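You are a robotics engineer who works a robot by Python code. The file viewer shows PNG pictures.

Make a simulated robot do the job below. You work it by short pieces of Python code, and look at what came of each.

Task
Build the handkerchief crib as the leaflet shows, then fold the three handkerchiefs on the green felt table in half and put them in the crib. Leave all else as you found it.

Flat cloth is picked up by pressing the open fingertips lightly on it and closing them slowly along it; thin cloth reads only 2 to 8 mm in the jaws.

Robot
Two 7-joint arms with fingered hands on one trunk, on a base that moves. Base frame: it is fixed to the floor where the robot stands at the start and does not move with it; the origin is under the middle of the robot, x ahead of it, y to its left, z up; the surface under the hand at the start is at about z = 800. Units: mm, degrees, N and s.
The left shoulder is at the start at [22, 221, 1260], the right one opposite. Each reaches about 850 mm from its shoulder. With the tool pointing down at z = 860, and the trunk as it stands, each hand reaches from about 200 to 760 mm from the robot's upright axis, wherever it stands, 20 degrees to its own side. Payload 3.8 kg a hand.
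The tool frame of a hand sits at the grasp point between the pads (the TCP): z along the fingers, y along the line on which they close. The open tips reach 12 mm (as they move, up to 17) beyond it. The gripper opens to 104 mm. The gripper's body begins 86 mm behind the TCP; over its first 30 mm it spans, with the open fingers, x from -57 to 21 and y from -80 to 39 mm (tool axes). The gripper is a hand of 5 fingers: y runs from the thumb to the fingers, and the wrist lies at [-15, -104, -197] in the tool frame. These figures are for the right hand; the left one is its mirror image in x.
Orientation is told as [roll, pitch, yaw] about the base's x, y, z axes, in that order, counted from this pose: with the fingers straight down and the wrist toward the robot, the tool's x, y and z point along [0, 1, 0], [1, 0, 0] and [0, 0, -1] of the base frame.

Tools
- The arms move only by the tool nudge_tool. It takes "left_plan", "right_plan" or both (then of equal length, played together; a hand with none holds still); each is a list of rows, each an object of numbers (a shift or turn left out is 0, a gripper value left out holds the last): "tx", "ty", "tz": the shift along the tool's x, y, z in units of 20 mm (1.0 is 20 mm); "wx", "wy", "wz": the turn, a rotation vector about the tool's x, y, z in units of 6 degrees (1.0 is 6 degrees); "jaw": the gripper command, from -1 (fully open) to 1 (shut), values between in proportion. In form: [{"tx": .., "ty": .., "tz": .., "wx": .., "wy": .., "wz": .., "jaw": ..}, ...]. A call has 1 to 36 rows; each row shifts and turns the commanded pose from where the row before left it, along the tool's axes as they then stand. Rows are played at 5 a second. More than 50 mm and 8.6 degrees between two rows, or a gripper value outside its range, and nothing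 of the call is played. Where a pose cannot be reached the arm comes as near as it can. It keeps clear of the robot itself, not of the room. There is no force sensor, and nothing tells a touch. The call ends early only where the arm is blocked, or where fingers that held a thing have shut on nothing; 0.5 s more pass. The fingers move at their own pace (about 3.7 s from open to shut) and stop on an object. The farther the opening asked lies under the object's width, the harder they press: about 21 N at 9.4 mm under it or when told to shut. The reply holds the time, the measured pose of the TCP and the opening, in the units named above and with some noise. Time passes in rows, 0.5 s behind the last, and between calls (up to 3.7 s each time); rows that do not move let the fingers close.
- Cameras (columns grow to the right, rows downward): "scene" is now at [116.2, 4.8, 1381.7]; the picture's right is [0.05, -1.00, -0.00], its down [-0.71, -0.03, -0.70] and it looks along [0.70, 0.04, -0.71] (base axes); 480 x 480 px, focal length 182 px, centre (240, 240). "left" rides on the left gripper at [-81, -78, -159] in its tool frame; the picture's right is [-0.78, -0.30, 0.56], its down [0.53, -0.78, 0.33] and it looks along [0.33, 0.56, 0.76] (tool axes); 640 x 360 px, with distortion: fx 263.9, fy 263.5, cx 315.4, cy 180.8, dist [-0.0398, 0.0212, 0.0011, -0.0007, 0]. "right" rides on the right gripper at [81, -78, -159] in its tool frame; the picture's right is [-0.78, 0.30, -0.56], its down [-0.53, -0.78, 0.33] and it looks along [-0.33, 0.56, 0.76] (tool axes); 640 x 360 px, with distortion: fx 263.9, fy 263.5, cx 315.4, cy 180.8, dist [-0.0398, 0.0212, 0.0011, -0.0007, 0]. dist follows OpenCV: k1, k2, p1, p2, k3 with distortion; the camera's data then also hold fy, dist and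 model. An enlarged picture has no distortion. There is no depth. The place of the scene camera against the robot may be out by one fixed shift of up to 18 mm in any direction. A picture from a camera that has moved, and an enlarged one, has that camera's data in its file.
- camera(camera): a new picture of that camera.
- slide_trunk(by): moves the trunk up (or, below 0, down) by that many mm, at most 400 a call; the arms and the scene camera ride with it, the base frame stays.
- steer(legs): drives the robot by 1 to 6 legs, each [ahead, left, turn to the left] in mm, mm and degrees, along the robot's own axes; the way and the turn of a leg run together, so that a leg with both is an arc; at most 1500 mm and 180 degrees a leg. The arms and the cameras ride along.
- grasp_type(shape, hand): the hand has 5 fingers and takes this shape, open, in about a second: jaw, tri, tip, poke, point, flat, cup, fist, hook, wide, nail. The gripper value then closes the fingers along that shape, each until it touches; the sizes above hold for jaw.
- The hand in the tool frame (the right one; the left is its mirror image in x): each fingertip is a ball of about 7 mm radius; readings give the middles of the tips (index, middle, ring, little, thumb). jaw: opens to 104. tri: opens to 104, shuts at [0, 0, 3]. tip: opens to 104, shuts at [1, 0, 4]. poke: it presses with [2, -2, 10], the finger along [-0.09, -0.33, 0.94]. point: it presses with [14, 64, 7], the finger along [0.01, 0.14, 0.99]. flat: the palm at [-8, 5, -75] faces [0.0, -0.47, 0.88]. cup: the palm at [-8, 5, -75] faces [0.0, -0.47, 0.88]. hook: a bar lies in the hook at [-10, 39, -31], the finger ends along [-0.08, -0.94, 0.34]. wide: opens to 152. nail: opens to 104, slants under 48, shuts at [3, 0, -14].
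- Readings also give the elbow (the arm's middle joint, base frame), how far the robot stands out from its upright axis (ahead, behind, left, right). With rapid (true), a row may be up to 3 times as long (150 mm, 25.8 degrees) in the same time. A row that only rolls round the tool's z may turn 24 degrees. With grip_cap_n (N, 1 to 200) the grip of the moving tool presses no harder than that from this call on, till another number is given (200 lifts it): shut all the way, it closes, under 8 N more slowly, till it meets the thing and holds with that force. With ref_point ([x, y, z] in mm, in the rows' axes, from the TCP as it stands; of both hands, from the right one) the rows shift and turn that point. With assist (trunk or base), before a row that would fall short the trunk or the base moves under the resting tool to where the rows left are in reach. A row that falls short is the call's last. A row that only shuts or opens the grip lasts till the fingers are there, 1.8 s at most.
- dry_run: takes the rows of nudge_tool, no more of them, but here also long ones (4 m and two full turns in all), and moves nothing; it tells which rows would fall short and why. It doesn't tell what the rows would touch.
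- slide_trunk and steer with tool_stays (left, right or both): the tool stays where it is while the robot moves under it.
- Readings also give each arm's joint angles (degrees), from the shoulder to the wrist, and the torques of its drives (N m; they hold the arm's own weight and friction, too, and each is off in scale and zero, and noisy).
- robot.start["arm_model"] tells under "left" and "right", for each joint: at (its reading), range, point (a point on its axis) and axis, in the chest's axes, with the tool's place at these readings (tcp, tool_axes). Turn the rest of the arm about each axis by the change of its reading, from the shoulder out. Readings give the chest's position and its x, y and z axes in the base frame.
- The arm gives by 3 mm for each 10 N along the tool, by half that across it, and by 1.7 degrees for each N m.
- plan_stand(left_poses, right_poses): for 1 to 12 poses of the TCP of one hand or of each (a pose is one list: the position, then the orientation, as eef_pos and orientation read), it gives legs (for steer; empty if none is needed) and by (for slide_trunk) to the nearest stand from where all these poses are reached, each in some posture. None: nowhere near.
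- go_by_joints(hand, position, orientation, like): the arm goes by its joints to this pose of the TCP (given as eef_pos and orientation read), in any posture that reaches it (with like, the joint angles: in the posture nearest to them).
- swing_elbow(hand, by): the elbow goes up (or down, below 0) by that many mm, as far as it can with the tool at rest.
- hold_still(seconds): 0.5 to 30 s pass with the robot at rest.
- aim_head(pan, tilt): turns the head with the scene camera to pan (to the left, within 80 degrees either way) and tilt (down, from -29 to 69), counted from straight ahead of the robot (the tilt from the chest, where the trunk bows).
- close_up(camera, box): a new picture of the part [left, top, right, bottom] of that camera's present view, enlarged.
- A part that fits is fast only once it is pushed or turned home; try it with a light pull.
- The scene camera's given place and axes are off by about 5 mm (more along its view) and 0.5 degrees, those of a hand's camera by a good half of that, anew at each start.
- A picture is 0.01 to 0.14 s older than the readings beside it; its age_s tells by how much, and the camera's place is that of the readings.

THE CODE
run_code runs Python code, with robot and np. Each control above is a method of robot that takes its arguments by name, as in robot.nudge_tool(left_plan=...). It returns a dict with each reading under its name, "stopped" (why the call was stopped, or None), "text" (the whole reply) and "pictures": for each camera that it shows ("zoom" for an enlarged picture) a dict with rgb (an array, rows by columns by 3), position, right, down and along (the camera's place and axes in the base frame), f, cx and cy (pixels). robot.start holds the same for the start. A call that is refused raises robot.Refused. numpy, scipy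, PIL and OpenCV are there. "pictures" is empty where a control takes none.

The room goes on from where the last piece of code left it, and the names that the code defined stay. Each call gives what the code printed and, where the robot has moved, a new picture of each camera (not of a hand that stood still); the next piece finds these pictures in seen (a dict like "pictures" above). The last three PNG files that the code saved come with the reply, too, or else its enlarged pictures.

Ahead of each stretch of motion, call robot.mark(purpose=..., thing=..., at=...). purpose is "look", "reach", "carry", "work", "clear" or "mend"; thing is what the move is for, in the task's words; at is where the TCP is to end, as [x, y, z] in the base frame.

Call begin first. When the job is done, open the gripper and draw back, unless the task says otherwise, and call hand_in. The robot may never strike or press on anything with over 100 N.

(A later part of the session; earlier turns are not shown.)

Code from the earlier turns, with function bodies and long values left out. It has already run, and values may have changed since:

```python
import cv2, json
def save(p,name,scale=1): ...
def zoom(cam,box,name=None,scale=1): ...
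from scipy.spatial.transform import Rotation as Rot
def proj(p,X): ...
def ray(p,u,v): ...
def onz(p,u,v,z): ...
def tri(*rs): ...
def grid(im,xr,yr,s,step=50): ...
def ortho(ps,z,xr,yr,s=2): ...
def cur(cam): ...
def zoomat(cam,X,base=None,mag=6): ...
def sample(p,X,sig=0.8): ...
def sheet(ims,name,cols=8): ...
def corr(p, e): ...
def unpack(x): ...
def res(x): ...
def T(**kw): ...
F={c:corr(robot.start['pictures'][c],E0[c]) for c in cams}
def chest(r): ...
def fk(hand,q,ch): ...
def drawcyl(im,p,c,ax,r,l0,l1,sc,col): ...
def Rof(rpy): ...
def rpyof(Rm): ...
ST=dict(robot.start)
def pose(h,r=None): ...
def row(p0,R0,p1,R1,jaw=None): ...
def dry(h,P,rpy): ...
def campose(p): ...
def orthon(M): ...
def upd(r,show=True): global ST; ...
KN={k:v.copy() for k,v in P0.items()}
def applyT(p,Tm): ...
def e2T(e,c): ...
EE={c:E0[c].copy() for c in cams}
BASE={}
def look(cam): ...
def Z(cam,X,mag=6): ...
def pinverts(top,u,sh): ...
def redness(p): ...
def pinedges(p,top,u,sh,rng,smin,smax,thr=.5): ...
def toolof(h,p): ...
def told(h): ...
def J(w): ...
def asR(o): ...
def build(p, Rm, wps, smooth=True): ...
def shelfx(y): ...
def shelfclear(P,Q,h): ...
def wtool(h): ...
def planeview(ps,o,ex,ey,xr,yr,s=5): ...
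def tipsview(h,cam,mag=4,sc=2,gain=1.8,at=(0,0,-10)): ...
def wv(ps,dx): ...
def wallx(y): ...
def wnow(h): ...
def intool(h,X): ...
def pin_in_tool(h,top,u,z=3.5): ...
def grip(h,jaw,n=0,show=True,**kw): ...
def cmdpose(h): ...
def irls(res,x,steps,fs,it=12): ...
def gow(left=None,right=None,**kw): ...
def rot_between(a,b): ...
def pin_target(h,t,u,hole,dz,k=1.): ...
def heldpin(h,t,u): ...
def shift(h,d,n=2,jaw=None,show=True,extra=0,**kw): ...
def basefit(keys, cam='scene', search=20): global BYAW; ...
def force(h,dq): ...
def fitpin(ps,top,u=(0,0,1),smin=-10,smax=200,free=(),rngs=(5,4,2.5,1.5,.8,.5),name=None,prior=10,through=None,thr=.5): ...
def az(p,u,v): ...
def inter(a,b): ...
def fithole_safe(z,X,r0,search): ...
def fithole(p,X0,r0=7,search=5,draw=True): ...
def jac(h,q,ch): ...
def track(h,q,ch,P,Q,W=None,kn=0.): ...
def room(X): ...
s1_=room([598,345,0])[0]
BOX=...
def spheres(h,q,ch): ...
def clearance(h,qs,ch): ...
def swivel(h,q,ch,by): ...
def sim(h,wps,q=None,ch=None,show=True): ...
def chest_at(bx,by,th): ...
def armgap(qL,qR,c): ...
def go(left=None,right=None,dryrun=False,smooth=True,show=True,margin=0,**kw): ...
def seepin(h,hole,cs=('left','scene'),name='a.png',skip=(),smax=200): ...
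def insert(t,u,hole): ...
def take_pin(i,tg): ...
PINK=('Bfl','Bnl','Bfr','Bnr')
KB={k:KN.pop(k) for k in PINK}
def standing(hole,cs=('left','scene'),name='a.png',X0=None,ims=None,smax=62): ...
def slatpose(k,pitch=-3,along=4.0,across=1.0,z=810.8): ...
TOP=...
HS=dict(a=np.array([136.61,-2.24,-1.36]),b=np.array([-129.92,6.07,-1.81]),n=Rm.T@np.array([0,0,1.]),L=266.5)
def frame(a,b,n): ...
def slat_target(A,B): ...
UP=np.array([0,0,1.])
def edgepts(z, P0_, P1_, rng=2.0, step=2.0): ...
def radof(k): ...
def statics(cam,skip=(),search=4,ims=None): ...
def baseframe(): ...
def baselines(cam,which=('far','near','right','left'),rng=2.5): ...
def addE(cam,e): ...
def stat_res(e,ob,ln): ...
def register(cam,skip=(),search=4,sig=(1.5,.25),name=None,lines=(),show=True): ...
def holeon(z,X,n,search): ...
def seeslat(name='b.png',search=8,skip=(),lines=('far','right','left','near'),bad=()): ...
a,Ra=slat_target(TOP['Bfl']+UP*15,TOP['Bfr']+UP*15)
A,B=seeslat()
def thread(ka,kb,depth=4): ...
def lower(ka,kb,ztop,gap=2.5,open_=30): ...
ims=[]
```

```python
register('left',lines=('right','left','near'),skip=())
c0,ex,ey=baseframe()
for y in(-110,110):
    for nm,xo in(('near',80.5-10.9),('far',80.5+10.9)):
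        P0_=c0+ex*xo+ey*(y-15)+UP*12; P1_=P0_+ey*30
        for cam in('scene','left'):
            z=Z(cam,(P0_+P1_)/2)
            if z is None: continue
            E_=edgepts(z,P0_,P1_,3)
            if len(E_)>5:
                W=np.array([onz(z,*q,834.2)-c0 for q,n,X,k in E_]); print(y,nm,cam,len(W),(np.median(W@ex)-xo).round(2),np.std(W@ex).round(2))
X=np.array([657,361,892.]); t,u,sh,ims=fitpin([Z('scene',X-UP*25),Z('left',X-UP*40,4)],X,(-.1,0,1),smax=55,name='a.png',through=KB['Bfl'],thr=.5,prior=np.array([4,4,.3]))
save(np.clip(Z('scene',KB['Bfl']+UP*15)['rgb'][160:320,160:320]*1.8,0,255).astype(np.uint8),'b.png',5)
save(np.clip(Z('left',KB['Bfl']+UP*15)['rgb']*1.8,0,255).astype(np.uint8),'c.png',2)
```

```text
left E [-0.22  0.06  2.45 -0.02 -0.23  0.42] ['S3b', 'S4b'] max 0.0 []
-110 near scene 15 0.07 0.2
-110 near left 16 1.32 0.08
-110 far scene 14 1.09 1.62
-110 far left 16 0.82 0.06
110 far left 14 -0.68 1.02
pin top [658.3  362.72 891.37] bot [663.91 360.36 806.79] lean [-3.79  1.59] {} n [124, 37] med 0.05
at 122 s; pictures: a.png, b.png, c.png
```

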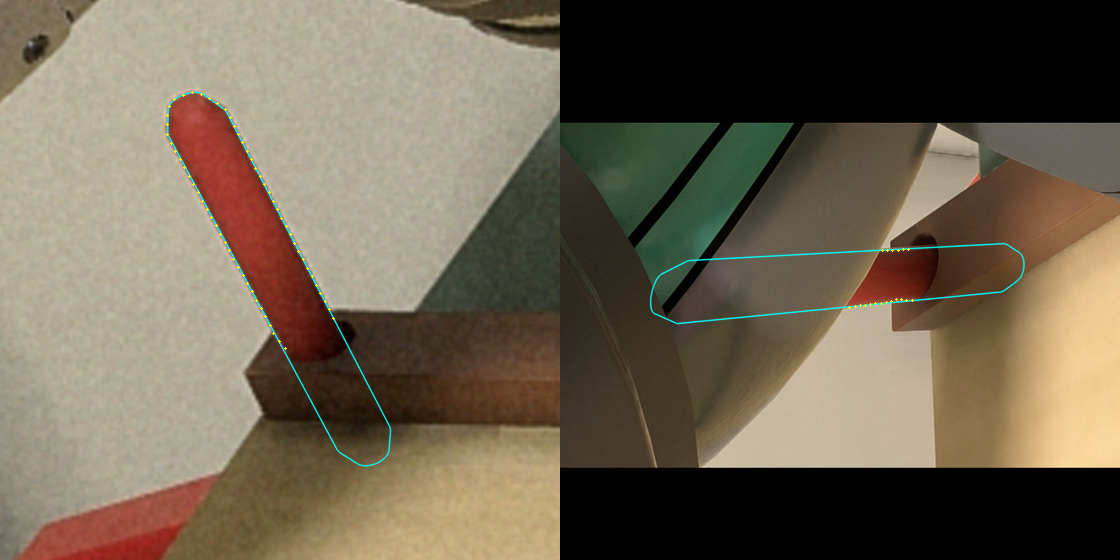

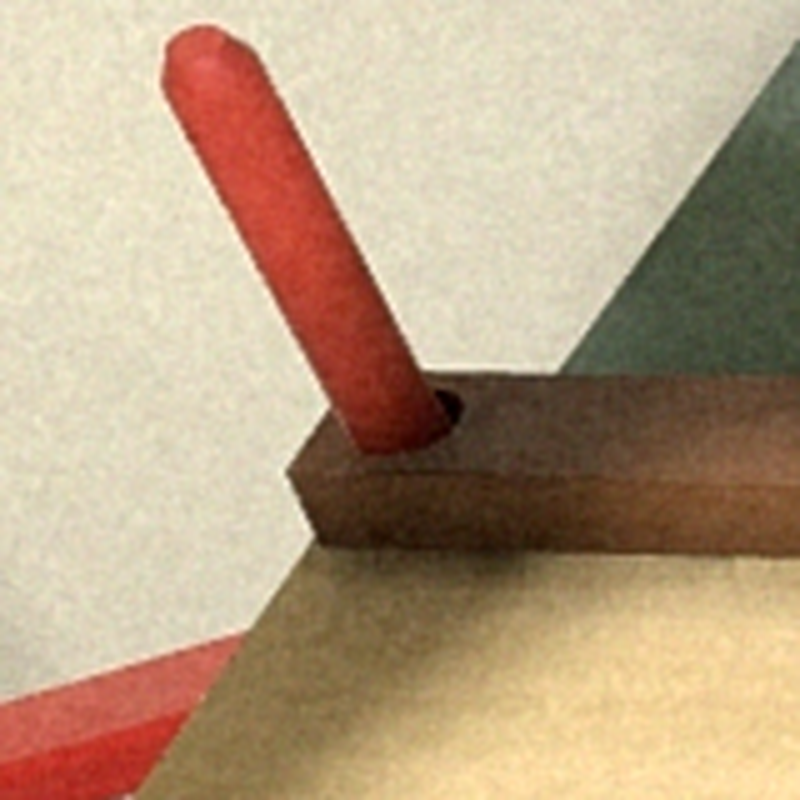

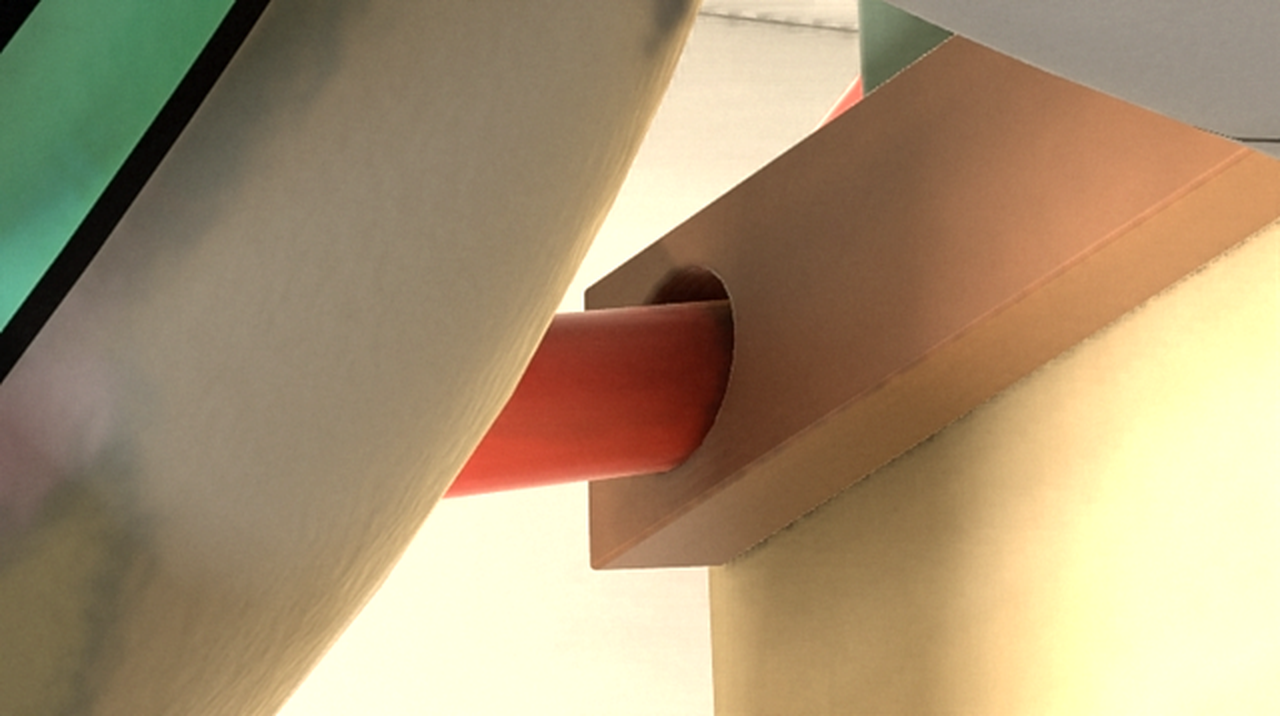

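```python
TOP['Bfl']=np.array([658.3,362.7,892.])
tg,Rs=slatpose('L4',across=4.4,z=812.3); print(tg)
robot.mark(purpose='reach',thing='second long slat',at=list(tg))
p,Rm=wnow('left')
r=gow(left=[(p+[-1,0,20],None,2),([585,185,860],Rof([0,-3,-4]),3),([575,50,860],Rs,4),(tg+[-2,14,32],Rs,6,J(29)),(tg+[0,-1,18],Rs,1)])
EE['left']=np.array([1.5,1.8,-.15,.2,-.25,.45])
register('left',search=5); register('scene')
p,Rm=wtool('left'); print(p,rpyof(Rm),ST['left_fingertips'])
ims=[]
for k in PINK: standing(k,cs=('scene',),name=None,ims=ims,smax=50)
sheet(ims,'b.png',4)
```

```text
[ 587.76 -158.21  812.3 ]
left rows 17 {'table': (55, 'elbow', 11), 'shelf': (59, 'wrist', 1)}
t 125.9 stopped None
left [587.5, -159.3, 826.9] [0.4, -2.8, -4.9] w 28.1 q [62.4, 9.6, -45.7, 77.9, 8.3, -86.8, 53.9] elb [316.7, 140.1, 931.9]
right [304.6, -204.1, 885.4] [-0.2, -0.2, 5.1] w 23.4 q [45.2, 42.0, -39.6, 140.1, 39.6, -94.3, 39.6] elb [9.0, -441.0, 920.9]
drop S3b 7.28
left E [ 1.35  2.01  0.32  0.15 -0.17  0.41] ['L4a', 'L4b', 'S1b', 'S2b', 'H4'] max 0.1 []
drop H4 3.57
scene E [10.47  2.58 -3.81  0.13 -0.41 -0.33] ['L1a', 'L1b', 'L2a', 'L2b', 'L4b', 'S1a', 'S1b', 'S3b', 'S4a', 'S4b', 'H1', 'H2'] max 0.11 []
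[ 588.42 -156.03  827.61] [ 0.53 -2.92 -4.44] [[-5.9, 21.9, 3.8], [11.1, 22.1, 4.0], [28.2, 22.0, 0.1], [43.2, 23.9, -12.3], [-0.8, -23.5, 3.3]]
pin top [656.5  361.13 892.2 ] bot [665.87 363.43 807.95] lean [-6.33 -1.55] {} n [111] med 0.265
pin top [503.69 367.12 892.2 ] bot [503.85 367.53 807.4 ] lean [-0.11 -0.28] {} n [130] med 0.032
pin top [654.12  95.58 892.2 ] bot [654.61  95.51 807.4 ] lean [-0.33  0.05] {} n [116] med 0.047
pin top [493.56 101.37 892.2 ] bot [493.57 101.64 807.4 ] lean [-0.01 -0.18] {} n [88] med 0.043
at 126 s; pictures: scene, left
```

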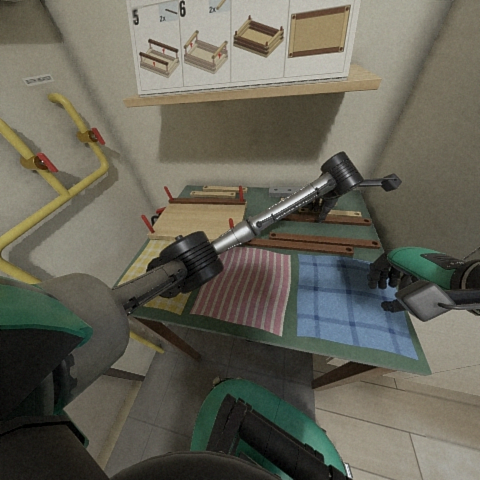

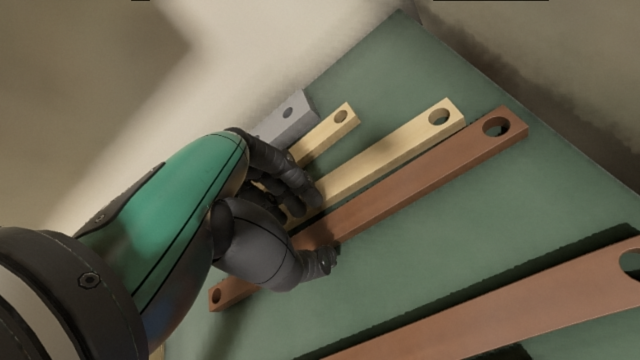

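```python
a=np.array([584.8,-158.0,819.5])
r=gow(left=[(a+UP*2,Rs,1),(a,Rs,1),(a+[-3,.2,-3],Rs,1),(a+[-6,.4,-7.3],Rs,2)],show=False,smooth=False)
print('yield',told('left')[0]-cmdpose('left')[0])
def gripslat(k,L,shiftguess=(0,0,0),cap=10):
    r=grip('left',1,show=False,grip_cap_n=cap); print(ST['left_gripper_width'],ST['left_fingertips'])
    A_,B_=KN.pop(k+'a')+shiftguess,KN.pop(k+'b')+shiftguess
    register('left',search=4); p,Rm=wtool('left'); print(p,rpyof(Rm)); ims=[]; H=[]
    for X in(A_,B_):
        z=Z('left',X)
        Xf,rr,im=fithole(z,X,7.17,search=10); print(Xf,Xf-X,round(rr,2),intool('left',Xf)); ims.append(im); H.append((Xf,abs(rr-7.17)<.3))
    sheet(ims,'b.png')
    if not H[0][1]:
        d=p+Rm@[4,2,0]-H[1][0]; d[2]=0; H[0]=(H[1][0]+d/np.linalg.norm(d)*L,False); print('a guessed')
    HS.update(a=intool('left',H[0][0]),b=intool('left',H[1][0]),n=Rm.T@UP,L=L)
    save(np.clip(Z('left',p,3)['rgb']*1.5,0,255).astype(np.uint8),'a.png',2)
gripslat('L4',266.5,(-12,0,0))
```

```text
yield [0.05 0.2  0.41]
17.6 [[-5.9, 14.2, 4.4], [10.9, 14.2, 4.0], [28.0, 14.2, -0.3], [42.9, 10.0, -11.6], [0.2, -17.2, 2.2]]
drop H1 0.86
left E [ 1.38  2.12  0.51  0.14 -0.18  0.43] ['L2b', 'S1b', 'S2b', 'H4'] max 0.09 []
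[ 578.92 -157.38  812.26] [ 0.03 -3.04 -4.47]
[587.84 -19.94 814.  ] [-2.86  1.78  0.  ] 7.06 [137.72  -1.72  -1.76]
[ 572.27 -286.1   814.  ] [1.77 1.32 0.  ] 7.2 [-128.84    3.49   -1.62]
at 130 s; pictures: scene, left, b.png, a.png
```

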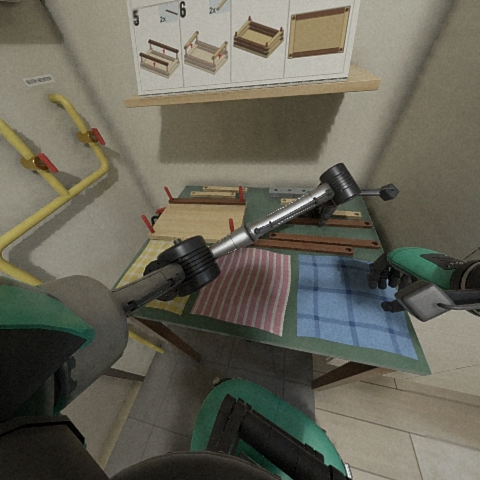

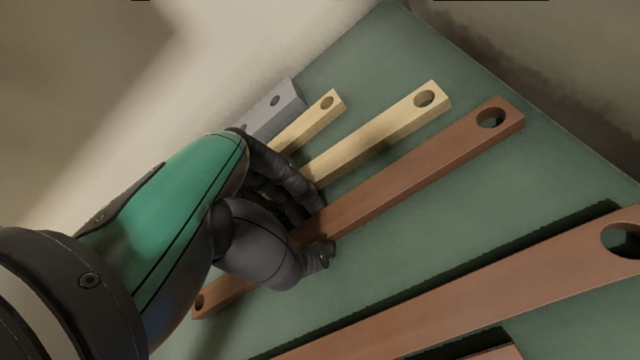

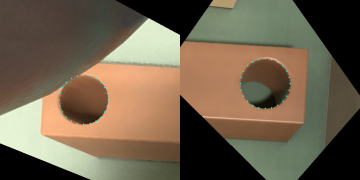

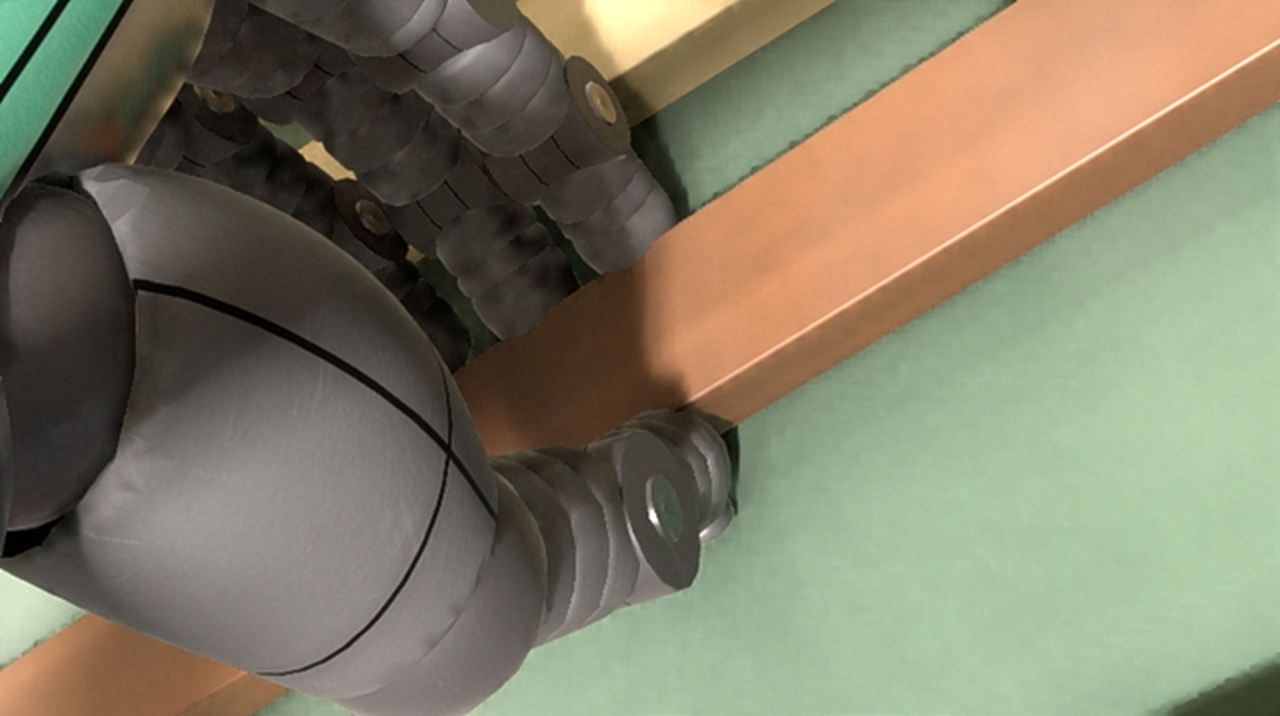

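```python
p,Rm=wtool('left')
a,Ra=slat_target(TOP['Bnl']+UP*22,TOP['Bnr']+UP*17); print(a,rpyof(Ra))
robot.mark(purpose='carry',thing='second long slat onto the near pins',at=list(a-UP*75))
r=gow(left=[(p+UP*25,None,2),([560,-100,918],Rof((rpyof(Rm)+rpyof(Ra))/2),4),(a+[5,-45,5],Ra,9),(a,Ra,2)])
EE['left']=np.array([1.3,.2,.8,0,-.4,.45])
A,B=seeslat(); print(A-TOP['Bnl'],B-TOP['Bnr'])
```

```text
[497.51 230.   909.88] [ 1.11 -3.01 -3.35]
left rows 18 {'table': (51, 'hand', 0)}
t 133.5 stopped None
left [495.5, 227.2, 906.2] [0.5, -2.7, -3.6] w 16.4 q [1.7, 51.9, 26.1, 132.6, 43.1, -91.0, 31.9] elb [161.0, 420.0, 927.0]
right [304.5, -204.1, 885.4] [-0.2, -0.2, 5.1] w 23.4 q [45.2, 42.0, -39.6, 140.1, 39.6, -94.3, 39.6] elb [9.2, -441.0, 920.9]
left E [ 0.45 -1.13  0.24 -0.12 -0.23  0.06] ['L1a', 'L2a', 'S3b', 'S4a', 'S4b'] max 0.14 [('near', -0.2), ('near', -0.16), ('near', -0.11), ('near', -0.09)]
slat a [503.34 363.34 909.37] b [492.07  97.08 907.72] slip [-0.06  0.    0.  ] [ 0.06 -0.   -0.  ] views [] res 0.21 e [ 0.    0.02  0.01 -0.    0.   -0.  ]
[-0.26 -3.96 17.17] [-1.43 -4.32 15.52]
at 134 s; pictures: scene, left, b.png
```

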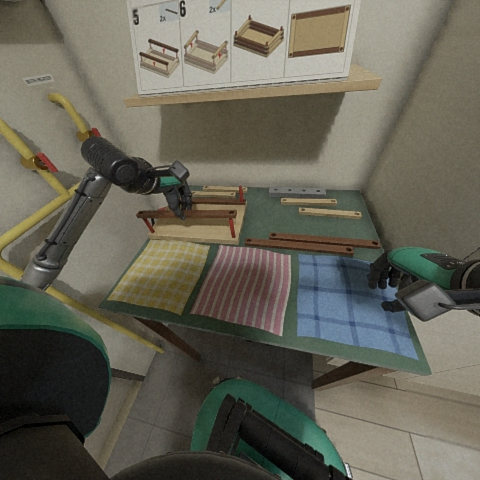

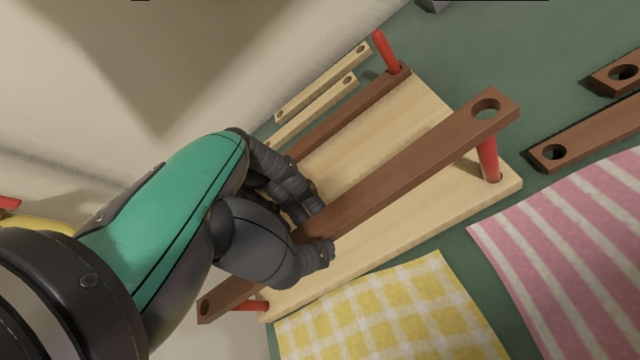

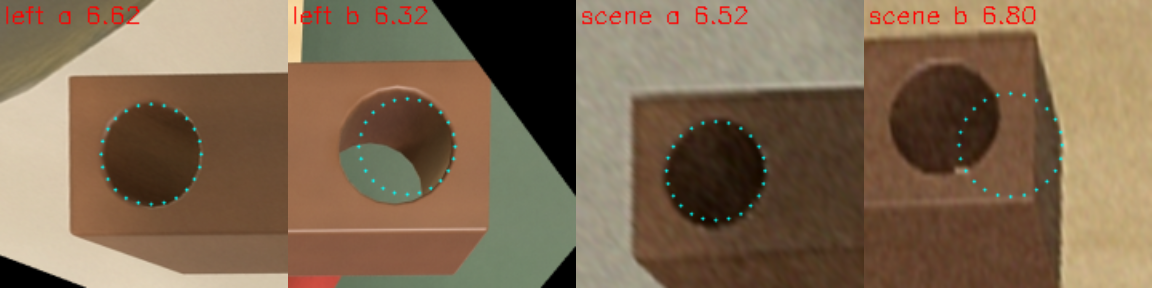

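```python
def seeslat(name='b.png',search=9,skip=(),lines=('far','right','left','near'),bad=()):
    register('scene',skip=skip,show=False); ob,ln=register('left',skip=skip,lines=lines,search=5)
    p,Rm=wtool('left'); X0={k:p+Rm@HS[k] for k in 'ab'}; x=np.r_[np.zeros(6),X0['a'],X0['b']]; n0=Rm@HS['n']
    ZZ={(c,k):Z(c,X0[k]) for c in('left','scene') for k in 'ab' if (c,k) not in bad}
    for it,tol in enumerate((1.0,.7,.45,.3)):
        O=[]; ims=[]; n=frame(x[6:9],x[9:12],n0)[1][:,2]
        for (c,k),z in ZZ.items():
            if z is None: continue
            X=x[6:9] if k=='a' else x[9:12]; zz=corr(z,x[:6]) if c=='left' else z
            Xf,rr,im=holeon(zz,X,n,search if it<3 else 4); ok=abs(rr-7.17)<tol
            cv2.putText(im,f'{c} {k} {rr:.2f}',(2,14),0,.5,(255,255,255) if ok else (255,0,0),1); ims.append(cv2.resize(im,None,fx=1.6,fy=1.6))
            if ok: O.append((c,k,z,proj(zz,Xf)))
        def f(x):
            e=x[:6]; Tm=e2T(e,np.array(corr(BASE['left'],EE['left'])['position'])); Xp={k:Tm[:3,:3]@X0[k]+Tm[:3,3] for k in 'ab'}
            o=[stat_res(e,ob,ln),e[:3]/1.5,e[3:]/.25,(x[6:9]-Xp['a'])/8,(x[9:]-Xp['b'])/8,(x[6:9]+x[9:]-Xp['a']-Xp['b'])/2/1.5,[(np.linalg.norm(x[6:9]-x[9:])-HS['L'])/.15]]
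            for c,k,z,uv in O:
                X=x[6:9] if k=='a' else x[9:12]; q=corr(z,e) if c=='left' else z; d=np.linalg.norm(X-q['position'])
                o.append((proj(q,X)-uv)*d/z['f']/.12)
            return np.concatenate(o)
        x,rr=irls(f,x,[.05]*3+[.01]*3+[.05]*6,30); x,rr=irls(f,x,[.05]*3+[.01]*3+[.05]*6,4)
    addE('left',x[:6]); A,B=x[6:9],x[9:12]; p,Rm=wtool('left'); old=(HS['a'],HS['b'])
    HS['a']=Rm.T@(A-p); HS['b']=Rm.T@(B-p); HS['views']=len(O); HS['res']=np.abs(rr[-2*len(O):]).max()*.12 if O else 9
    if name and ims: sheet(ims,name)
    print('slat a',A,'b',B,'slip',HS['a']-old[0],HS['b']-old[1],'views',[o[:2] for o in O],'res',round(HS['res'],2),'e',x[:6])
    return A,B
HS['a']=HS['a']+[0,0,5]; HS['b']=HS['b']-[0,0,5]
A,B=seeslat(); print(A-TOP['Bnl'],B-TOP['Bnr'],ST['left_fingertips'])
save(np.hstack([np.clip(Z('scene',TOP[k]-UP*15)['rgb']*1.4,0,255).astype(np.uint8) for k in('Bnl','Bnr')]),'a.png',1.6)
```

```text
left E [ 0.48 -1.22  0.28 -0.1  -0.22  0.07] ['L1a', 'L2a', 'S3b', 'S4a', 'S4b'] max 0.13 [('right', 0.11), ('near', -0.17), ('near', -0.15), ('near', -0.1), ('near', -0.05)]
slat a [499.26 363.24 904.96] b [495.95  96.84 912.58] slip [-0.35 -4.4  -0.37] [0.08 4.06 0.54] views [('left', 'a'), ('left', 'b'), ('scene', 'a'), ('scene', 'b')] res 0.1 e [ 0.18 -0.07  0.29  0.03  0.05 -0.01]
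[-4.34 -4.06 12.76] [ 2.45 -4.56 20.38] [[-5.9, 14.2, 4.4], [11.2, 13.0, 4.1], [28.2, 13.7, 0.4], [42.9, 10.0, -11.6], [0.2, -17.2, 2.2]]
at 134 s; pictures: b.png, a.png
```

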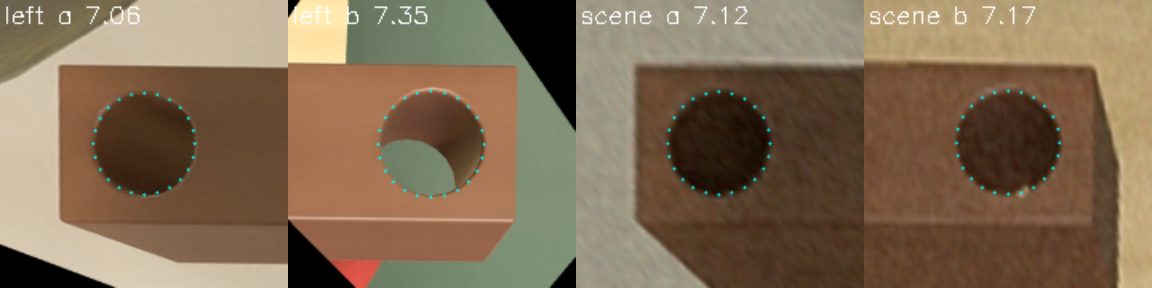

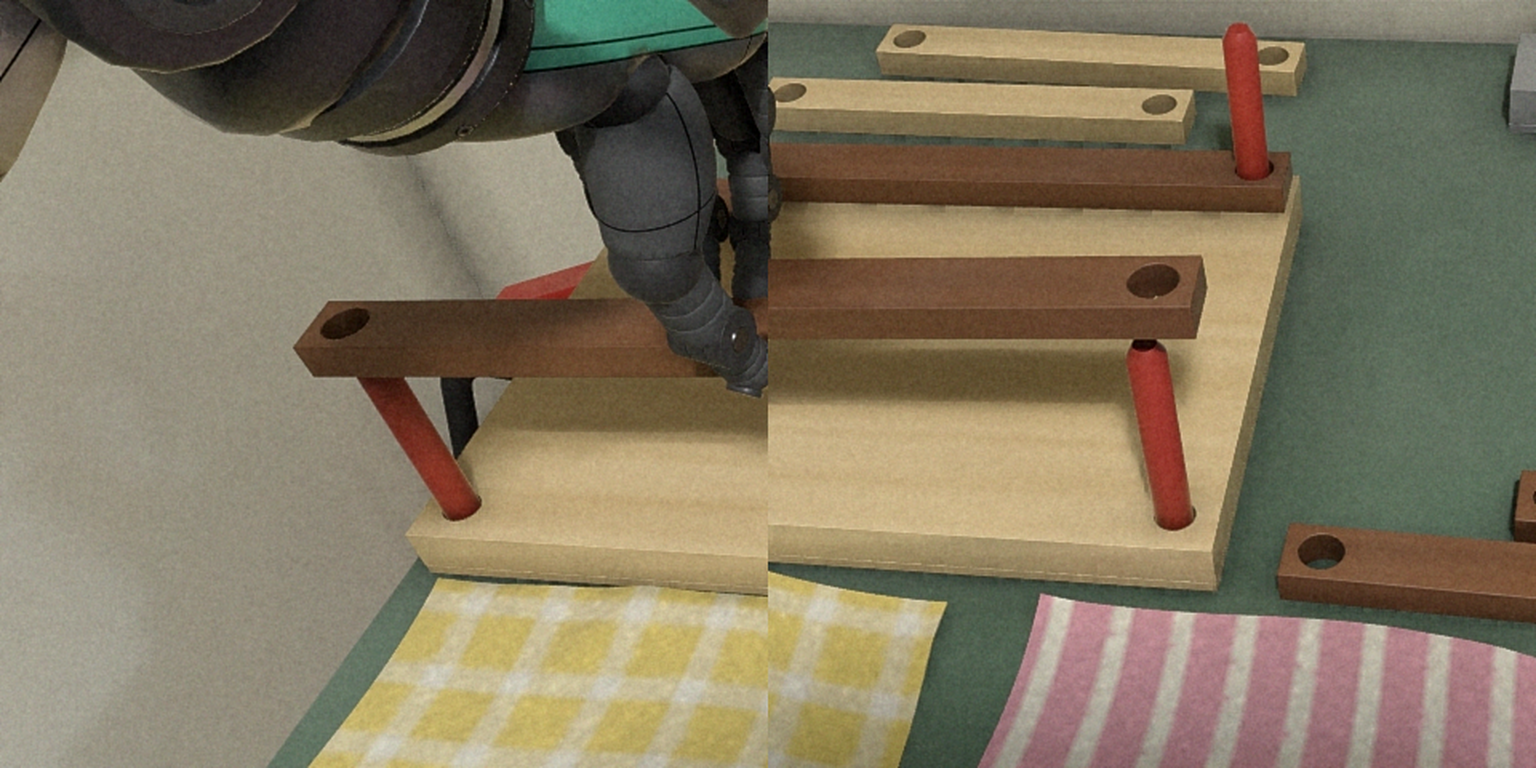

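```python
a,Ra=slat_target(TOP['Bnl']+UP*15.5,TOP['Bnr']+UP*15.5); print(a,rpyof(Ra))
r=gow(left=[(a,Ra,2)],show=False,smooth=False)
A,B=seeslat(); print(A-TOP['Bnl'],B-TOP['Bnr'])
if HS['views']>=3 and HS['res']<.4 and max(np.hypot(*(A-TOP['Bnl'])[:2]),np.hypot(*(B-TOP['Bnr'])[:2]))<3: thread('Bnl','Bnr')
```

```text
[497.55 230.18 905.9 ] [ 2.08 -2.93 -5.12]
left E [ 0.55 -1.27  0.62 -0.06 -0.19  0.07] ['L1a', 'L2a', 'S3b', 'S4a', 'S4b'] max 0.24 [('right', 0.13), ('right', 0.08), ('near', -0.15), ('near', -0.12), ('near', -0.09), ('near', -0.08)]
slat a [504.44 367.81 910.62] b [492.31 101.67 903.97] slip [ 0.16  1.03 -3.03] [-0.05 -1.23  3.21] views [('left', 'a'), ('left', 'b'), ('scene', 'a'), ('scene', 'b')] res 0.06 e [ 0.15  0.04  0.23  0.02  0.04 -0.01]
[ 0.84  0.51 18.42] [-1.19  0.27 11.77]
yield [-0.24  0.49 -0.45]
at 136 s; pictures: scene, left, b.png, a.png
```

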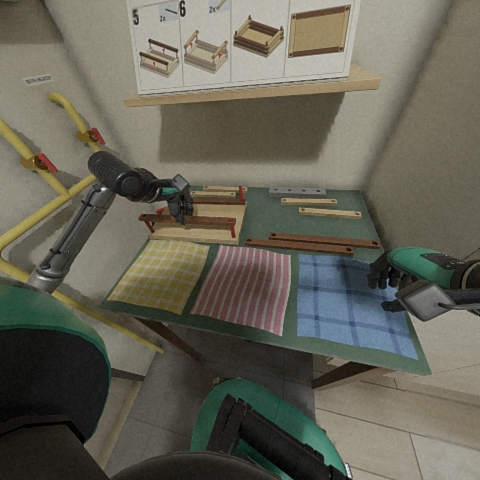

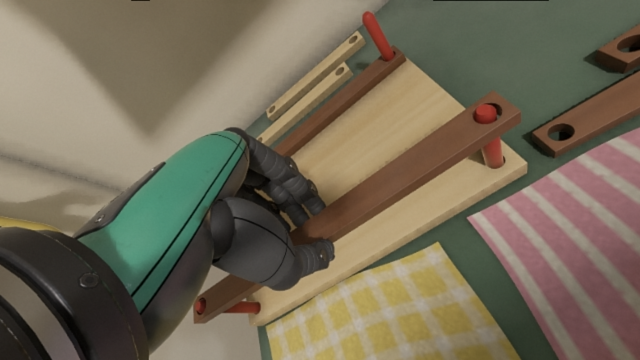

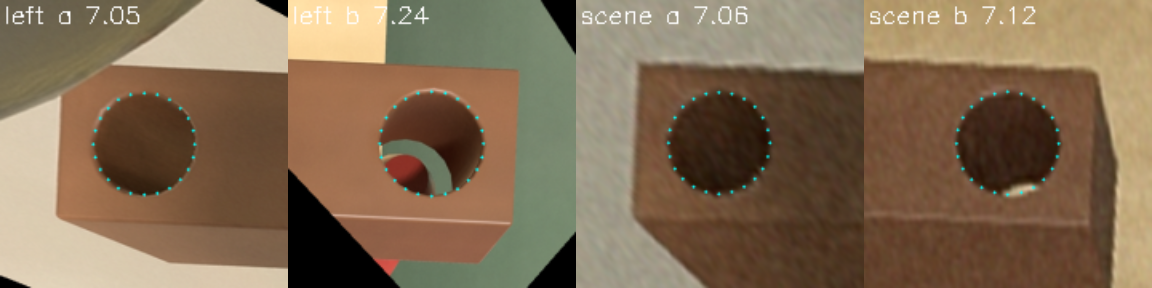

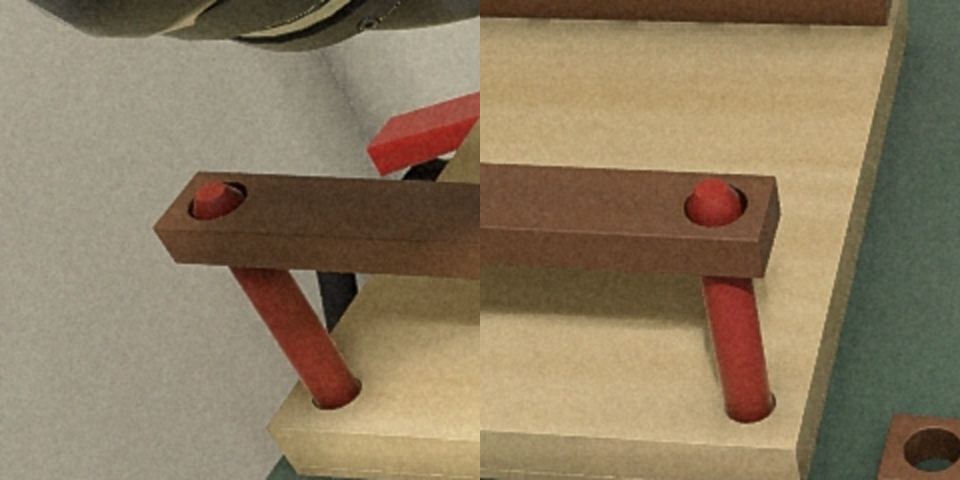

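```python
lower('Bnl','Bnr',834.2,gap=4)
ims=[]
for k in PINK: standing(k,cs=('scene',),name=None,ims=ims,smax=50,X0=TOP[k])
sheet(ims,'b.png',4)
```

```text
yield [ 0.43  0.63 -1.17] 16.0
28.9
pin top [656.75 361.75 892.  ] bot [665.94 361.73 807.7 ] lean [-6.21  0.01] {} n [112] med 0.035
pin top [504.46 365.94 892.2 ] bot [505.25 366.4  807.4 ] lean [-0.53 -0.31] {} n [55] med 0.173
pin top [654.26  95.65 892.2 ] bot [654.58  95.44 807.4 ] lean [-0.22  0.14] {} n [116] med 0.059
pin top [493.62 101.37 892.2 ] bot [493.6  101.47 807.4 ] lean [ 0.01 -0.07] {} n [119] med 0.038
at 139 s; pictures: scene, left, a.png
```

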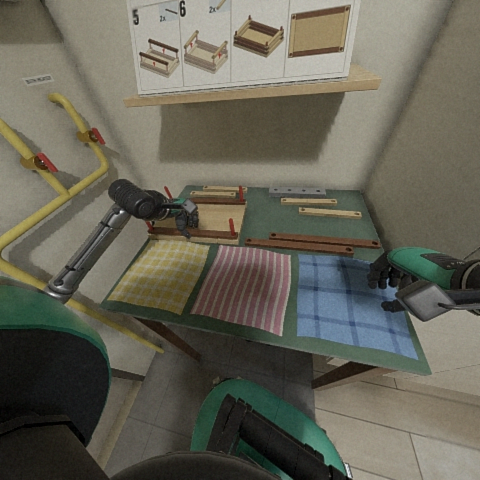

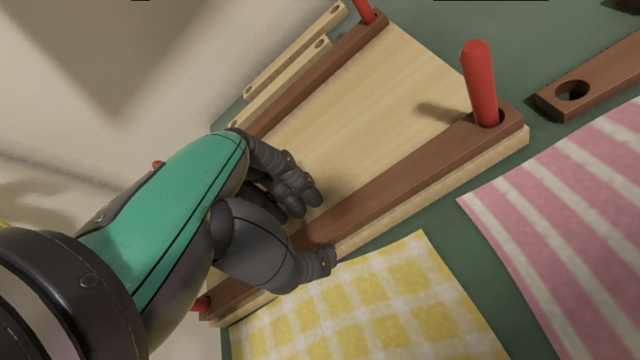

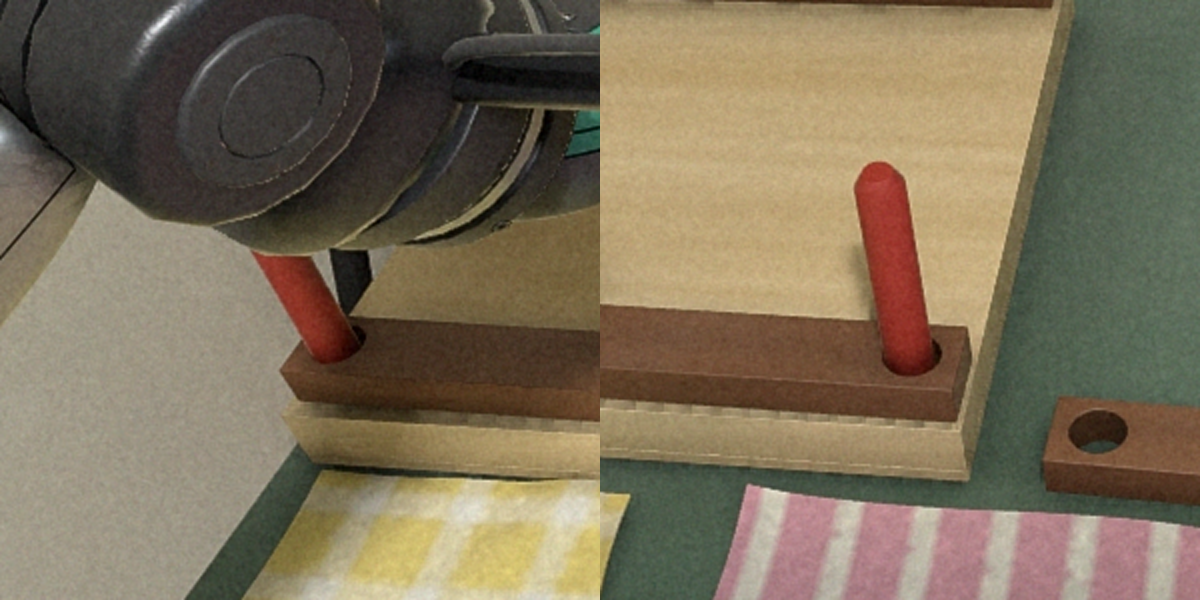

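```python
TOP['Bfl']=np.array([657.5,362.2,891.7])
a=corr(zoom('scene',[330,45,410,125],'a.png',2),EE['scene']); b=corr(zoom('scene',[0,90,130,220],'b.png',2),EE['scene'])
save(F['scene']['rgb'][130:260,0:130],'c.png',960/130)
```

```text
at 139 s; pictures: a.png, b.png, c.png
```

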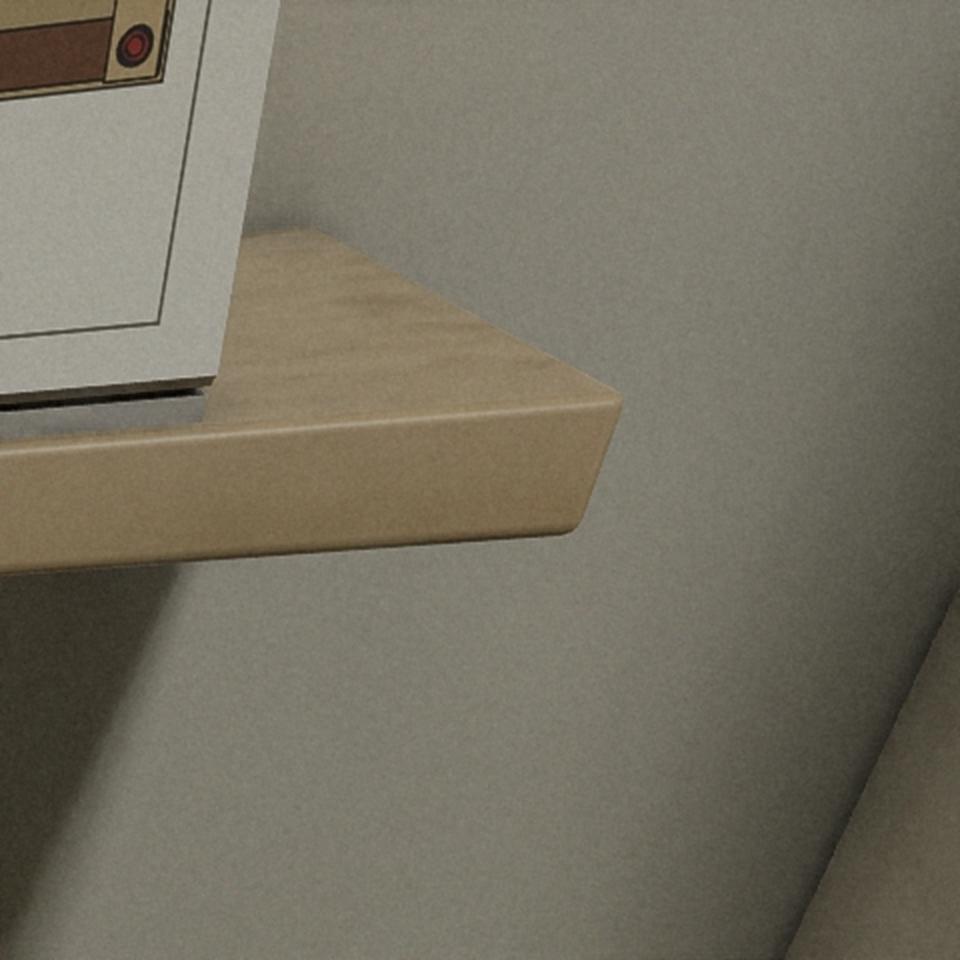

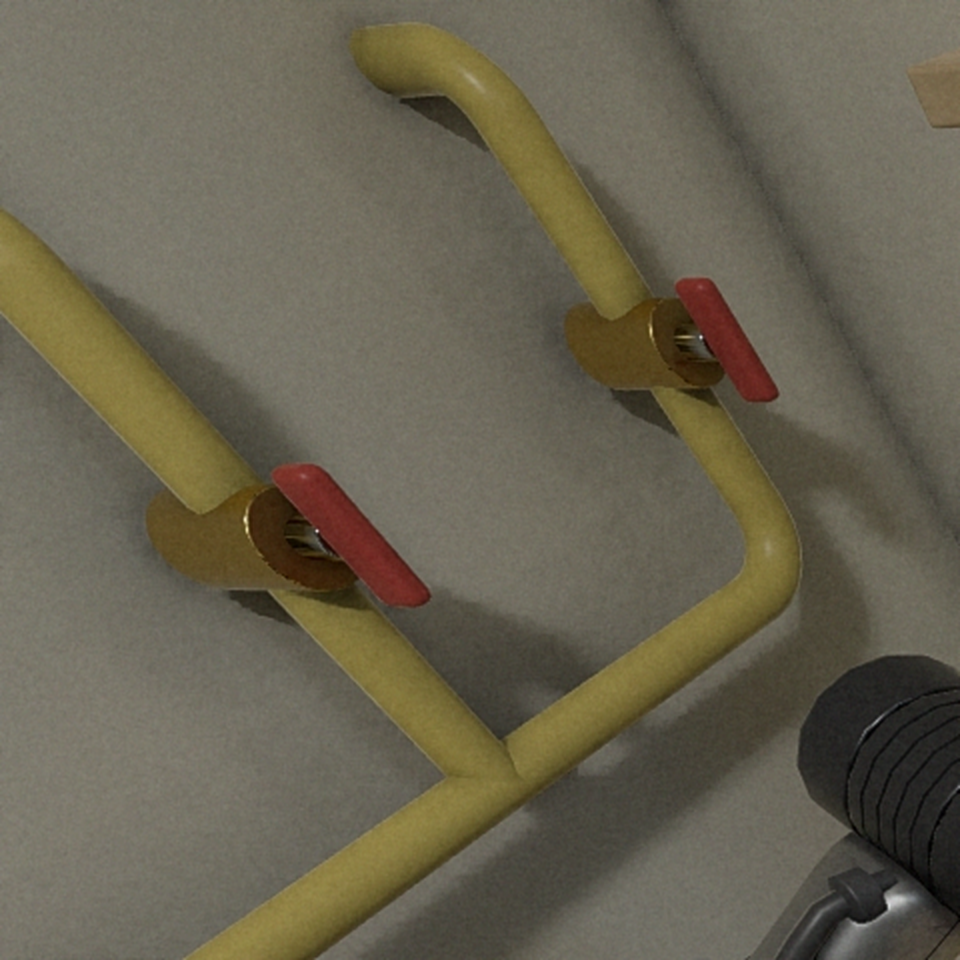

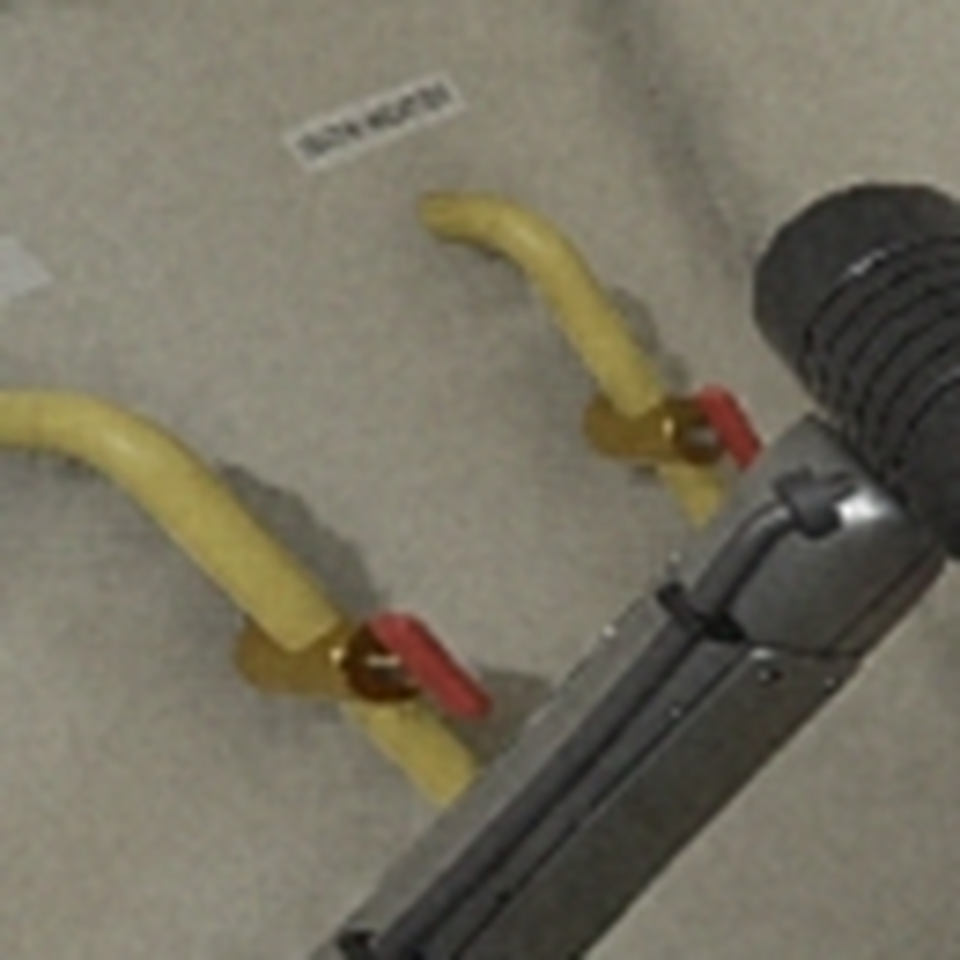

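```python
o=np.array(F['scene']['position']); nr=lambda X:(o,(np.array(X)-o)/np.linalg.norm(np.array(X)-o))
print('shelf low',tri(nr([565.69,-179.81,1131.94]),ray(a,577/2,535/2)),'top',tri(nr([572,-181.67,1143.33]),ray(a,624/2,398/2)))
k=130/960
for nm,u0,u1 in(('near top',(395,622),(297,472)),('near bot',(472,710),(410,598)),('far top',(712,392),(693,285))):
    print(nm,tri(ray(F['scene'],u0[0]*k,130+u0[1]*k),ray(b,u1[0]/2,u1[1]/2)))
```

```text
shelf low (array([ 568.49, -180.93, 1130.39]), array([0.08, 0.08])) top (array([ 567.66, -179.97, 1145.59]), array([0.14, 0.14]))
near top (array([ 513.22,  545.95, 1072.57]), array([0.11, 0.11]))
near bot (array([ 513.32,  546.22, 1029.28]), array([0.32, 0.32]))
far top (array([ 695.57,  536.86, 1071.2 ]), array([0.17, 0.17]))
at 139 s; pictures: none, as the robot has not moved
```

```python
s0_=room([568,-181,0])[0]; BOX['shelf']=([s0_[0],s0_[1],1130],[900,s1_[1],1500])
for nm,X in(('valve1',[513,546,0]),('valve2',[696,537,0])):
    v=room(X)[0]; BOX[nm]=([v[0]-25,v[1]-8,1015],[v[0]+25,900,1085])
X,rr,im=fithole(Z('scene',[732.5,305,814.1]),[732.5,305,814.1],7.17,search=6); print(X,rr); KN['S3a']=X
def hs_for(k,p,Rm,L): HS.update(a=Rm.T@(KN[k+'a']-p),b=Rm.T@(KN[k+'b']-p),n=Rm.T@UP,L=L)
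def trial(k,side,pitch,along,q=None):
    p,Rm=slatpose(k,pitch,along,1.8,812.5); hs_for(k,p,Rm,161.05)
    a,Ra=slat_target(KB['Bf'+side]+UP*92,KB['Bn'+side]+UP*92)
    q1,_=sim('left',[(p+UP*60,Rm),(p,Rm)],q,show=False)
    print(k,side,pitch,along,a,rpyof(Ra)); q2,c=sim('left',[(p+UP*70,None),(a,Ra)],q1); print('   at hover',clearance('left',[q2],chest(ST))); q3,c=sim('left',[(a-UP*70,Ra)],q2); return q3
q=trial('S3','l',-3,4); trial('S1','r',-3,4,q); trial('S1','r',-5,20,q); trial('S1','r',-6,30,q);
```

```text
[737.25 304.79 814.1 ] 7.115442237007436
S3 l -3 4 [580.35 366.38 912.6 ] [  0.    -3.   -92.24]
left end [580. 366. 913.] elbow [ 295.  383. 1025.] q [  62.   59.   -7.   48.   84. -114.  -91.] {'cupboard': (453, 'cam', 3), 'table': (45, 'hand', 0), 'shelf': (13, 'wrist', 9), 'leftwall': (29, 'wrist', 17), 'valve1': (37, 'fore', 17), 'valve2': (49, 'wrist', 17)}
   at hover {'cupboard': (512, 'upper', 0), 'table': (145, 'hand', 0), 'shelf': (80, 'flange', 0), 'leftwall': (29, 'wrist', 0), 'valve1': (37, 'fore', 0), 'valve2': (49, 'wrist', 0)}
left end [580. 366. 843.] elbow [ 288.  381. 1002.] q [  54.   57.   -6.   46.   84. -108.  -96.] {'cupboard': (512, 'upper', 0), 'table': (75, 'hand', 4), 'shelf': (80, 'flange', 0), 'leftwall': (29, 'wrist', 4), 'valve1': (36, 'fore', 1), 'valve2': (49, 'wrist', 0)}
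S1 r -3 4 [570.18 100.21 912.6 ] [  0.    -3.   -92.21]
left end [570. 100. 913.] elbow [311. 312. 958.] q [  55.   41.  -11.   82.   82. -101.  -55.] {'cupboard': (36, 'cam', 3), 'table': (45, 'hand', 0), 'shelf': (-8, 'wrist', 17), 'leftwall': (199, 'elbow', 17), 'valve1': (220, 'fore', 17), 'valve2': (285, 'wrist', 17)}
   at hover {'cupboard': (383, 'hand', 0), 'table': (93, 'elbow', 0), 'shelf': (-8, 'wrist', 0), 'leftwall': (199, 'elbow', 0), 'valve1': (220, 'fore', 0), 'valve2': (285, 'wrist', 0)}
left end [570. 100. 843.] elbow [293. 315. 934.] q [ 48.  40. -11.  80.  80. -94. -61.] {'cupboard': (383, 'hand', 0), 'table': (69, 'elbow', 4), 'shelf': (-8, 'wrist', 0), 'leftwall': (197, 'elbow', 2), 'valve1': (220, 'fore', 0), 'valve2': (284, 'wrist', 3)}
S1 r -5 20 [554.2  100.93 912.6 ] [  0.    -5.   -92.21]
left end [554. 101. 913.] elbow [300. 323. 949.] q [  51.   42.   -8.   87.   84. -100.  -54.] {'cupboard': (20, 'cam', 0), 'table': (46, 'hand', 0), 'shelf': (8, 'wrist', 17), 'leftwall': (189, 'elbow', 17), 'valve1': (215, 'fore', 17), 'valve2': (282, 'wrist', 17)}
   at hover {'cupboard': (384, 'hand', 0), 'table': (84, 'elbow', 0), 'shelf': (8, 'wrist', 0), 'leftwall': (189, 'elbow', 0), 'valve1': (215, 'fore', 0), 'valve2': (282, 'wrist', 0)}
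left end [554. 101. 843.] elbow [280. 325. 925.] q [ 43.  41.  -8.  85.  82. -94. -60.] {'cupboard': (384, 'hand', 0), 'table': (61, 'elbow', 4), 'shelf': (8, 'wrist', 0), 'leftwall': (188, 'elbow', 4), 'valve1': (215, 'fore', 0), 'valve2': (282, 'wrist', 4)}
S1 r -6 30 [544.21 101.36 912.6 ] [  0.    -6.   -92.21]
left end [544. 101. 913.] elbow [292. 329. 944.] q [ 48.  43.  -7.  89.  86. -99. -53.] {'cupboard': (10, 'cam', 0), 'table': (47, 'hand', 0), 'shelf': (16, 'wrist', 17), 'leftwall': (184, 'elbow', 17), 'valve1': (213, 'fore', 17), 'valve2': (282, 'wrist', 17)}
   at hover {'cupboard': (385, 'hand', 0), 'table': (79, 'elbow', 0), 'shelf': (16, 'wrist', 0), 'leftwall': (184, 'elbow', 0), 'valve1': (213, 'fore', 0), 'valve2': (282, 'wrist', 0)}
left end [544. 101. 843.] elbow [271. 331. 921.] q [ 40.  42.  -7.  88.  83. -93. -59.] {'cupboard': (385, 'hand', 4), 'table': (56, 'elbow', 4), 'shelf': (16, 'wrist', 0), 'leftwall': (182, 'elbow', 2), 'valve1': (213, 'fore', 0), 'valve2': (281, 'wrist', 2)}
at 139 s; pictures: 1701_zoom.png
```

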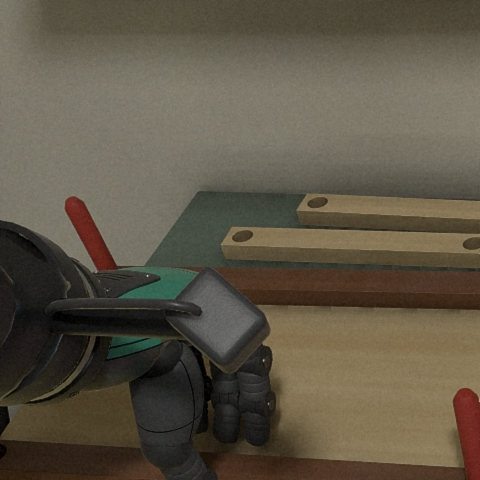

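```python
import inspect
print(told('left'),told('right'))
print(KN.keys(), TOP, KB)
```

```text
(array([496.83, 231.26, 835.82]), array([[ 0.08,  1.  ,  0.05],
       [ 1.  , -0.08,  0.01],
       [ 0.02,  0.05, -1.  ]])) (array([ 304.63, -204.58,  885.23]), array([[-0.09,  1.  ,  0.  ],
       [ 1.  ,  0.09, -0.  ],
       [-0.  ,  0.  , -1.  ]]))
dict_keys(['L1a', 'L1b', 'L2a', 'L2b', 'S1a', 'S1b', 'S2a', 'S2b', 'S3b', 'S4a', 'S4b', 'H1', 'H2', 'H3', 'H4', 'S3a']) {'Bfl': array([657.5, 362.2, 891.7]), 'Bnl': array([503.6, 367.3, 892.2]), 'Bfr': array([654.1,  95.4, 892.2]), 'Bnr': array([493.5, 101.4, 892.2])} {'Bfl': array([664.72, 361.13, 822.2 ]), 'Bnl': array([503.83, 367.42, 822.2 ]), 'Bfr': array([654.56,  95.01, 822.2 ]), 'Bnr': array([493.64, 101.21, 822.2 ])}
at 139 s; pictures: none, as the robot has not moved
```

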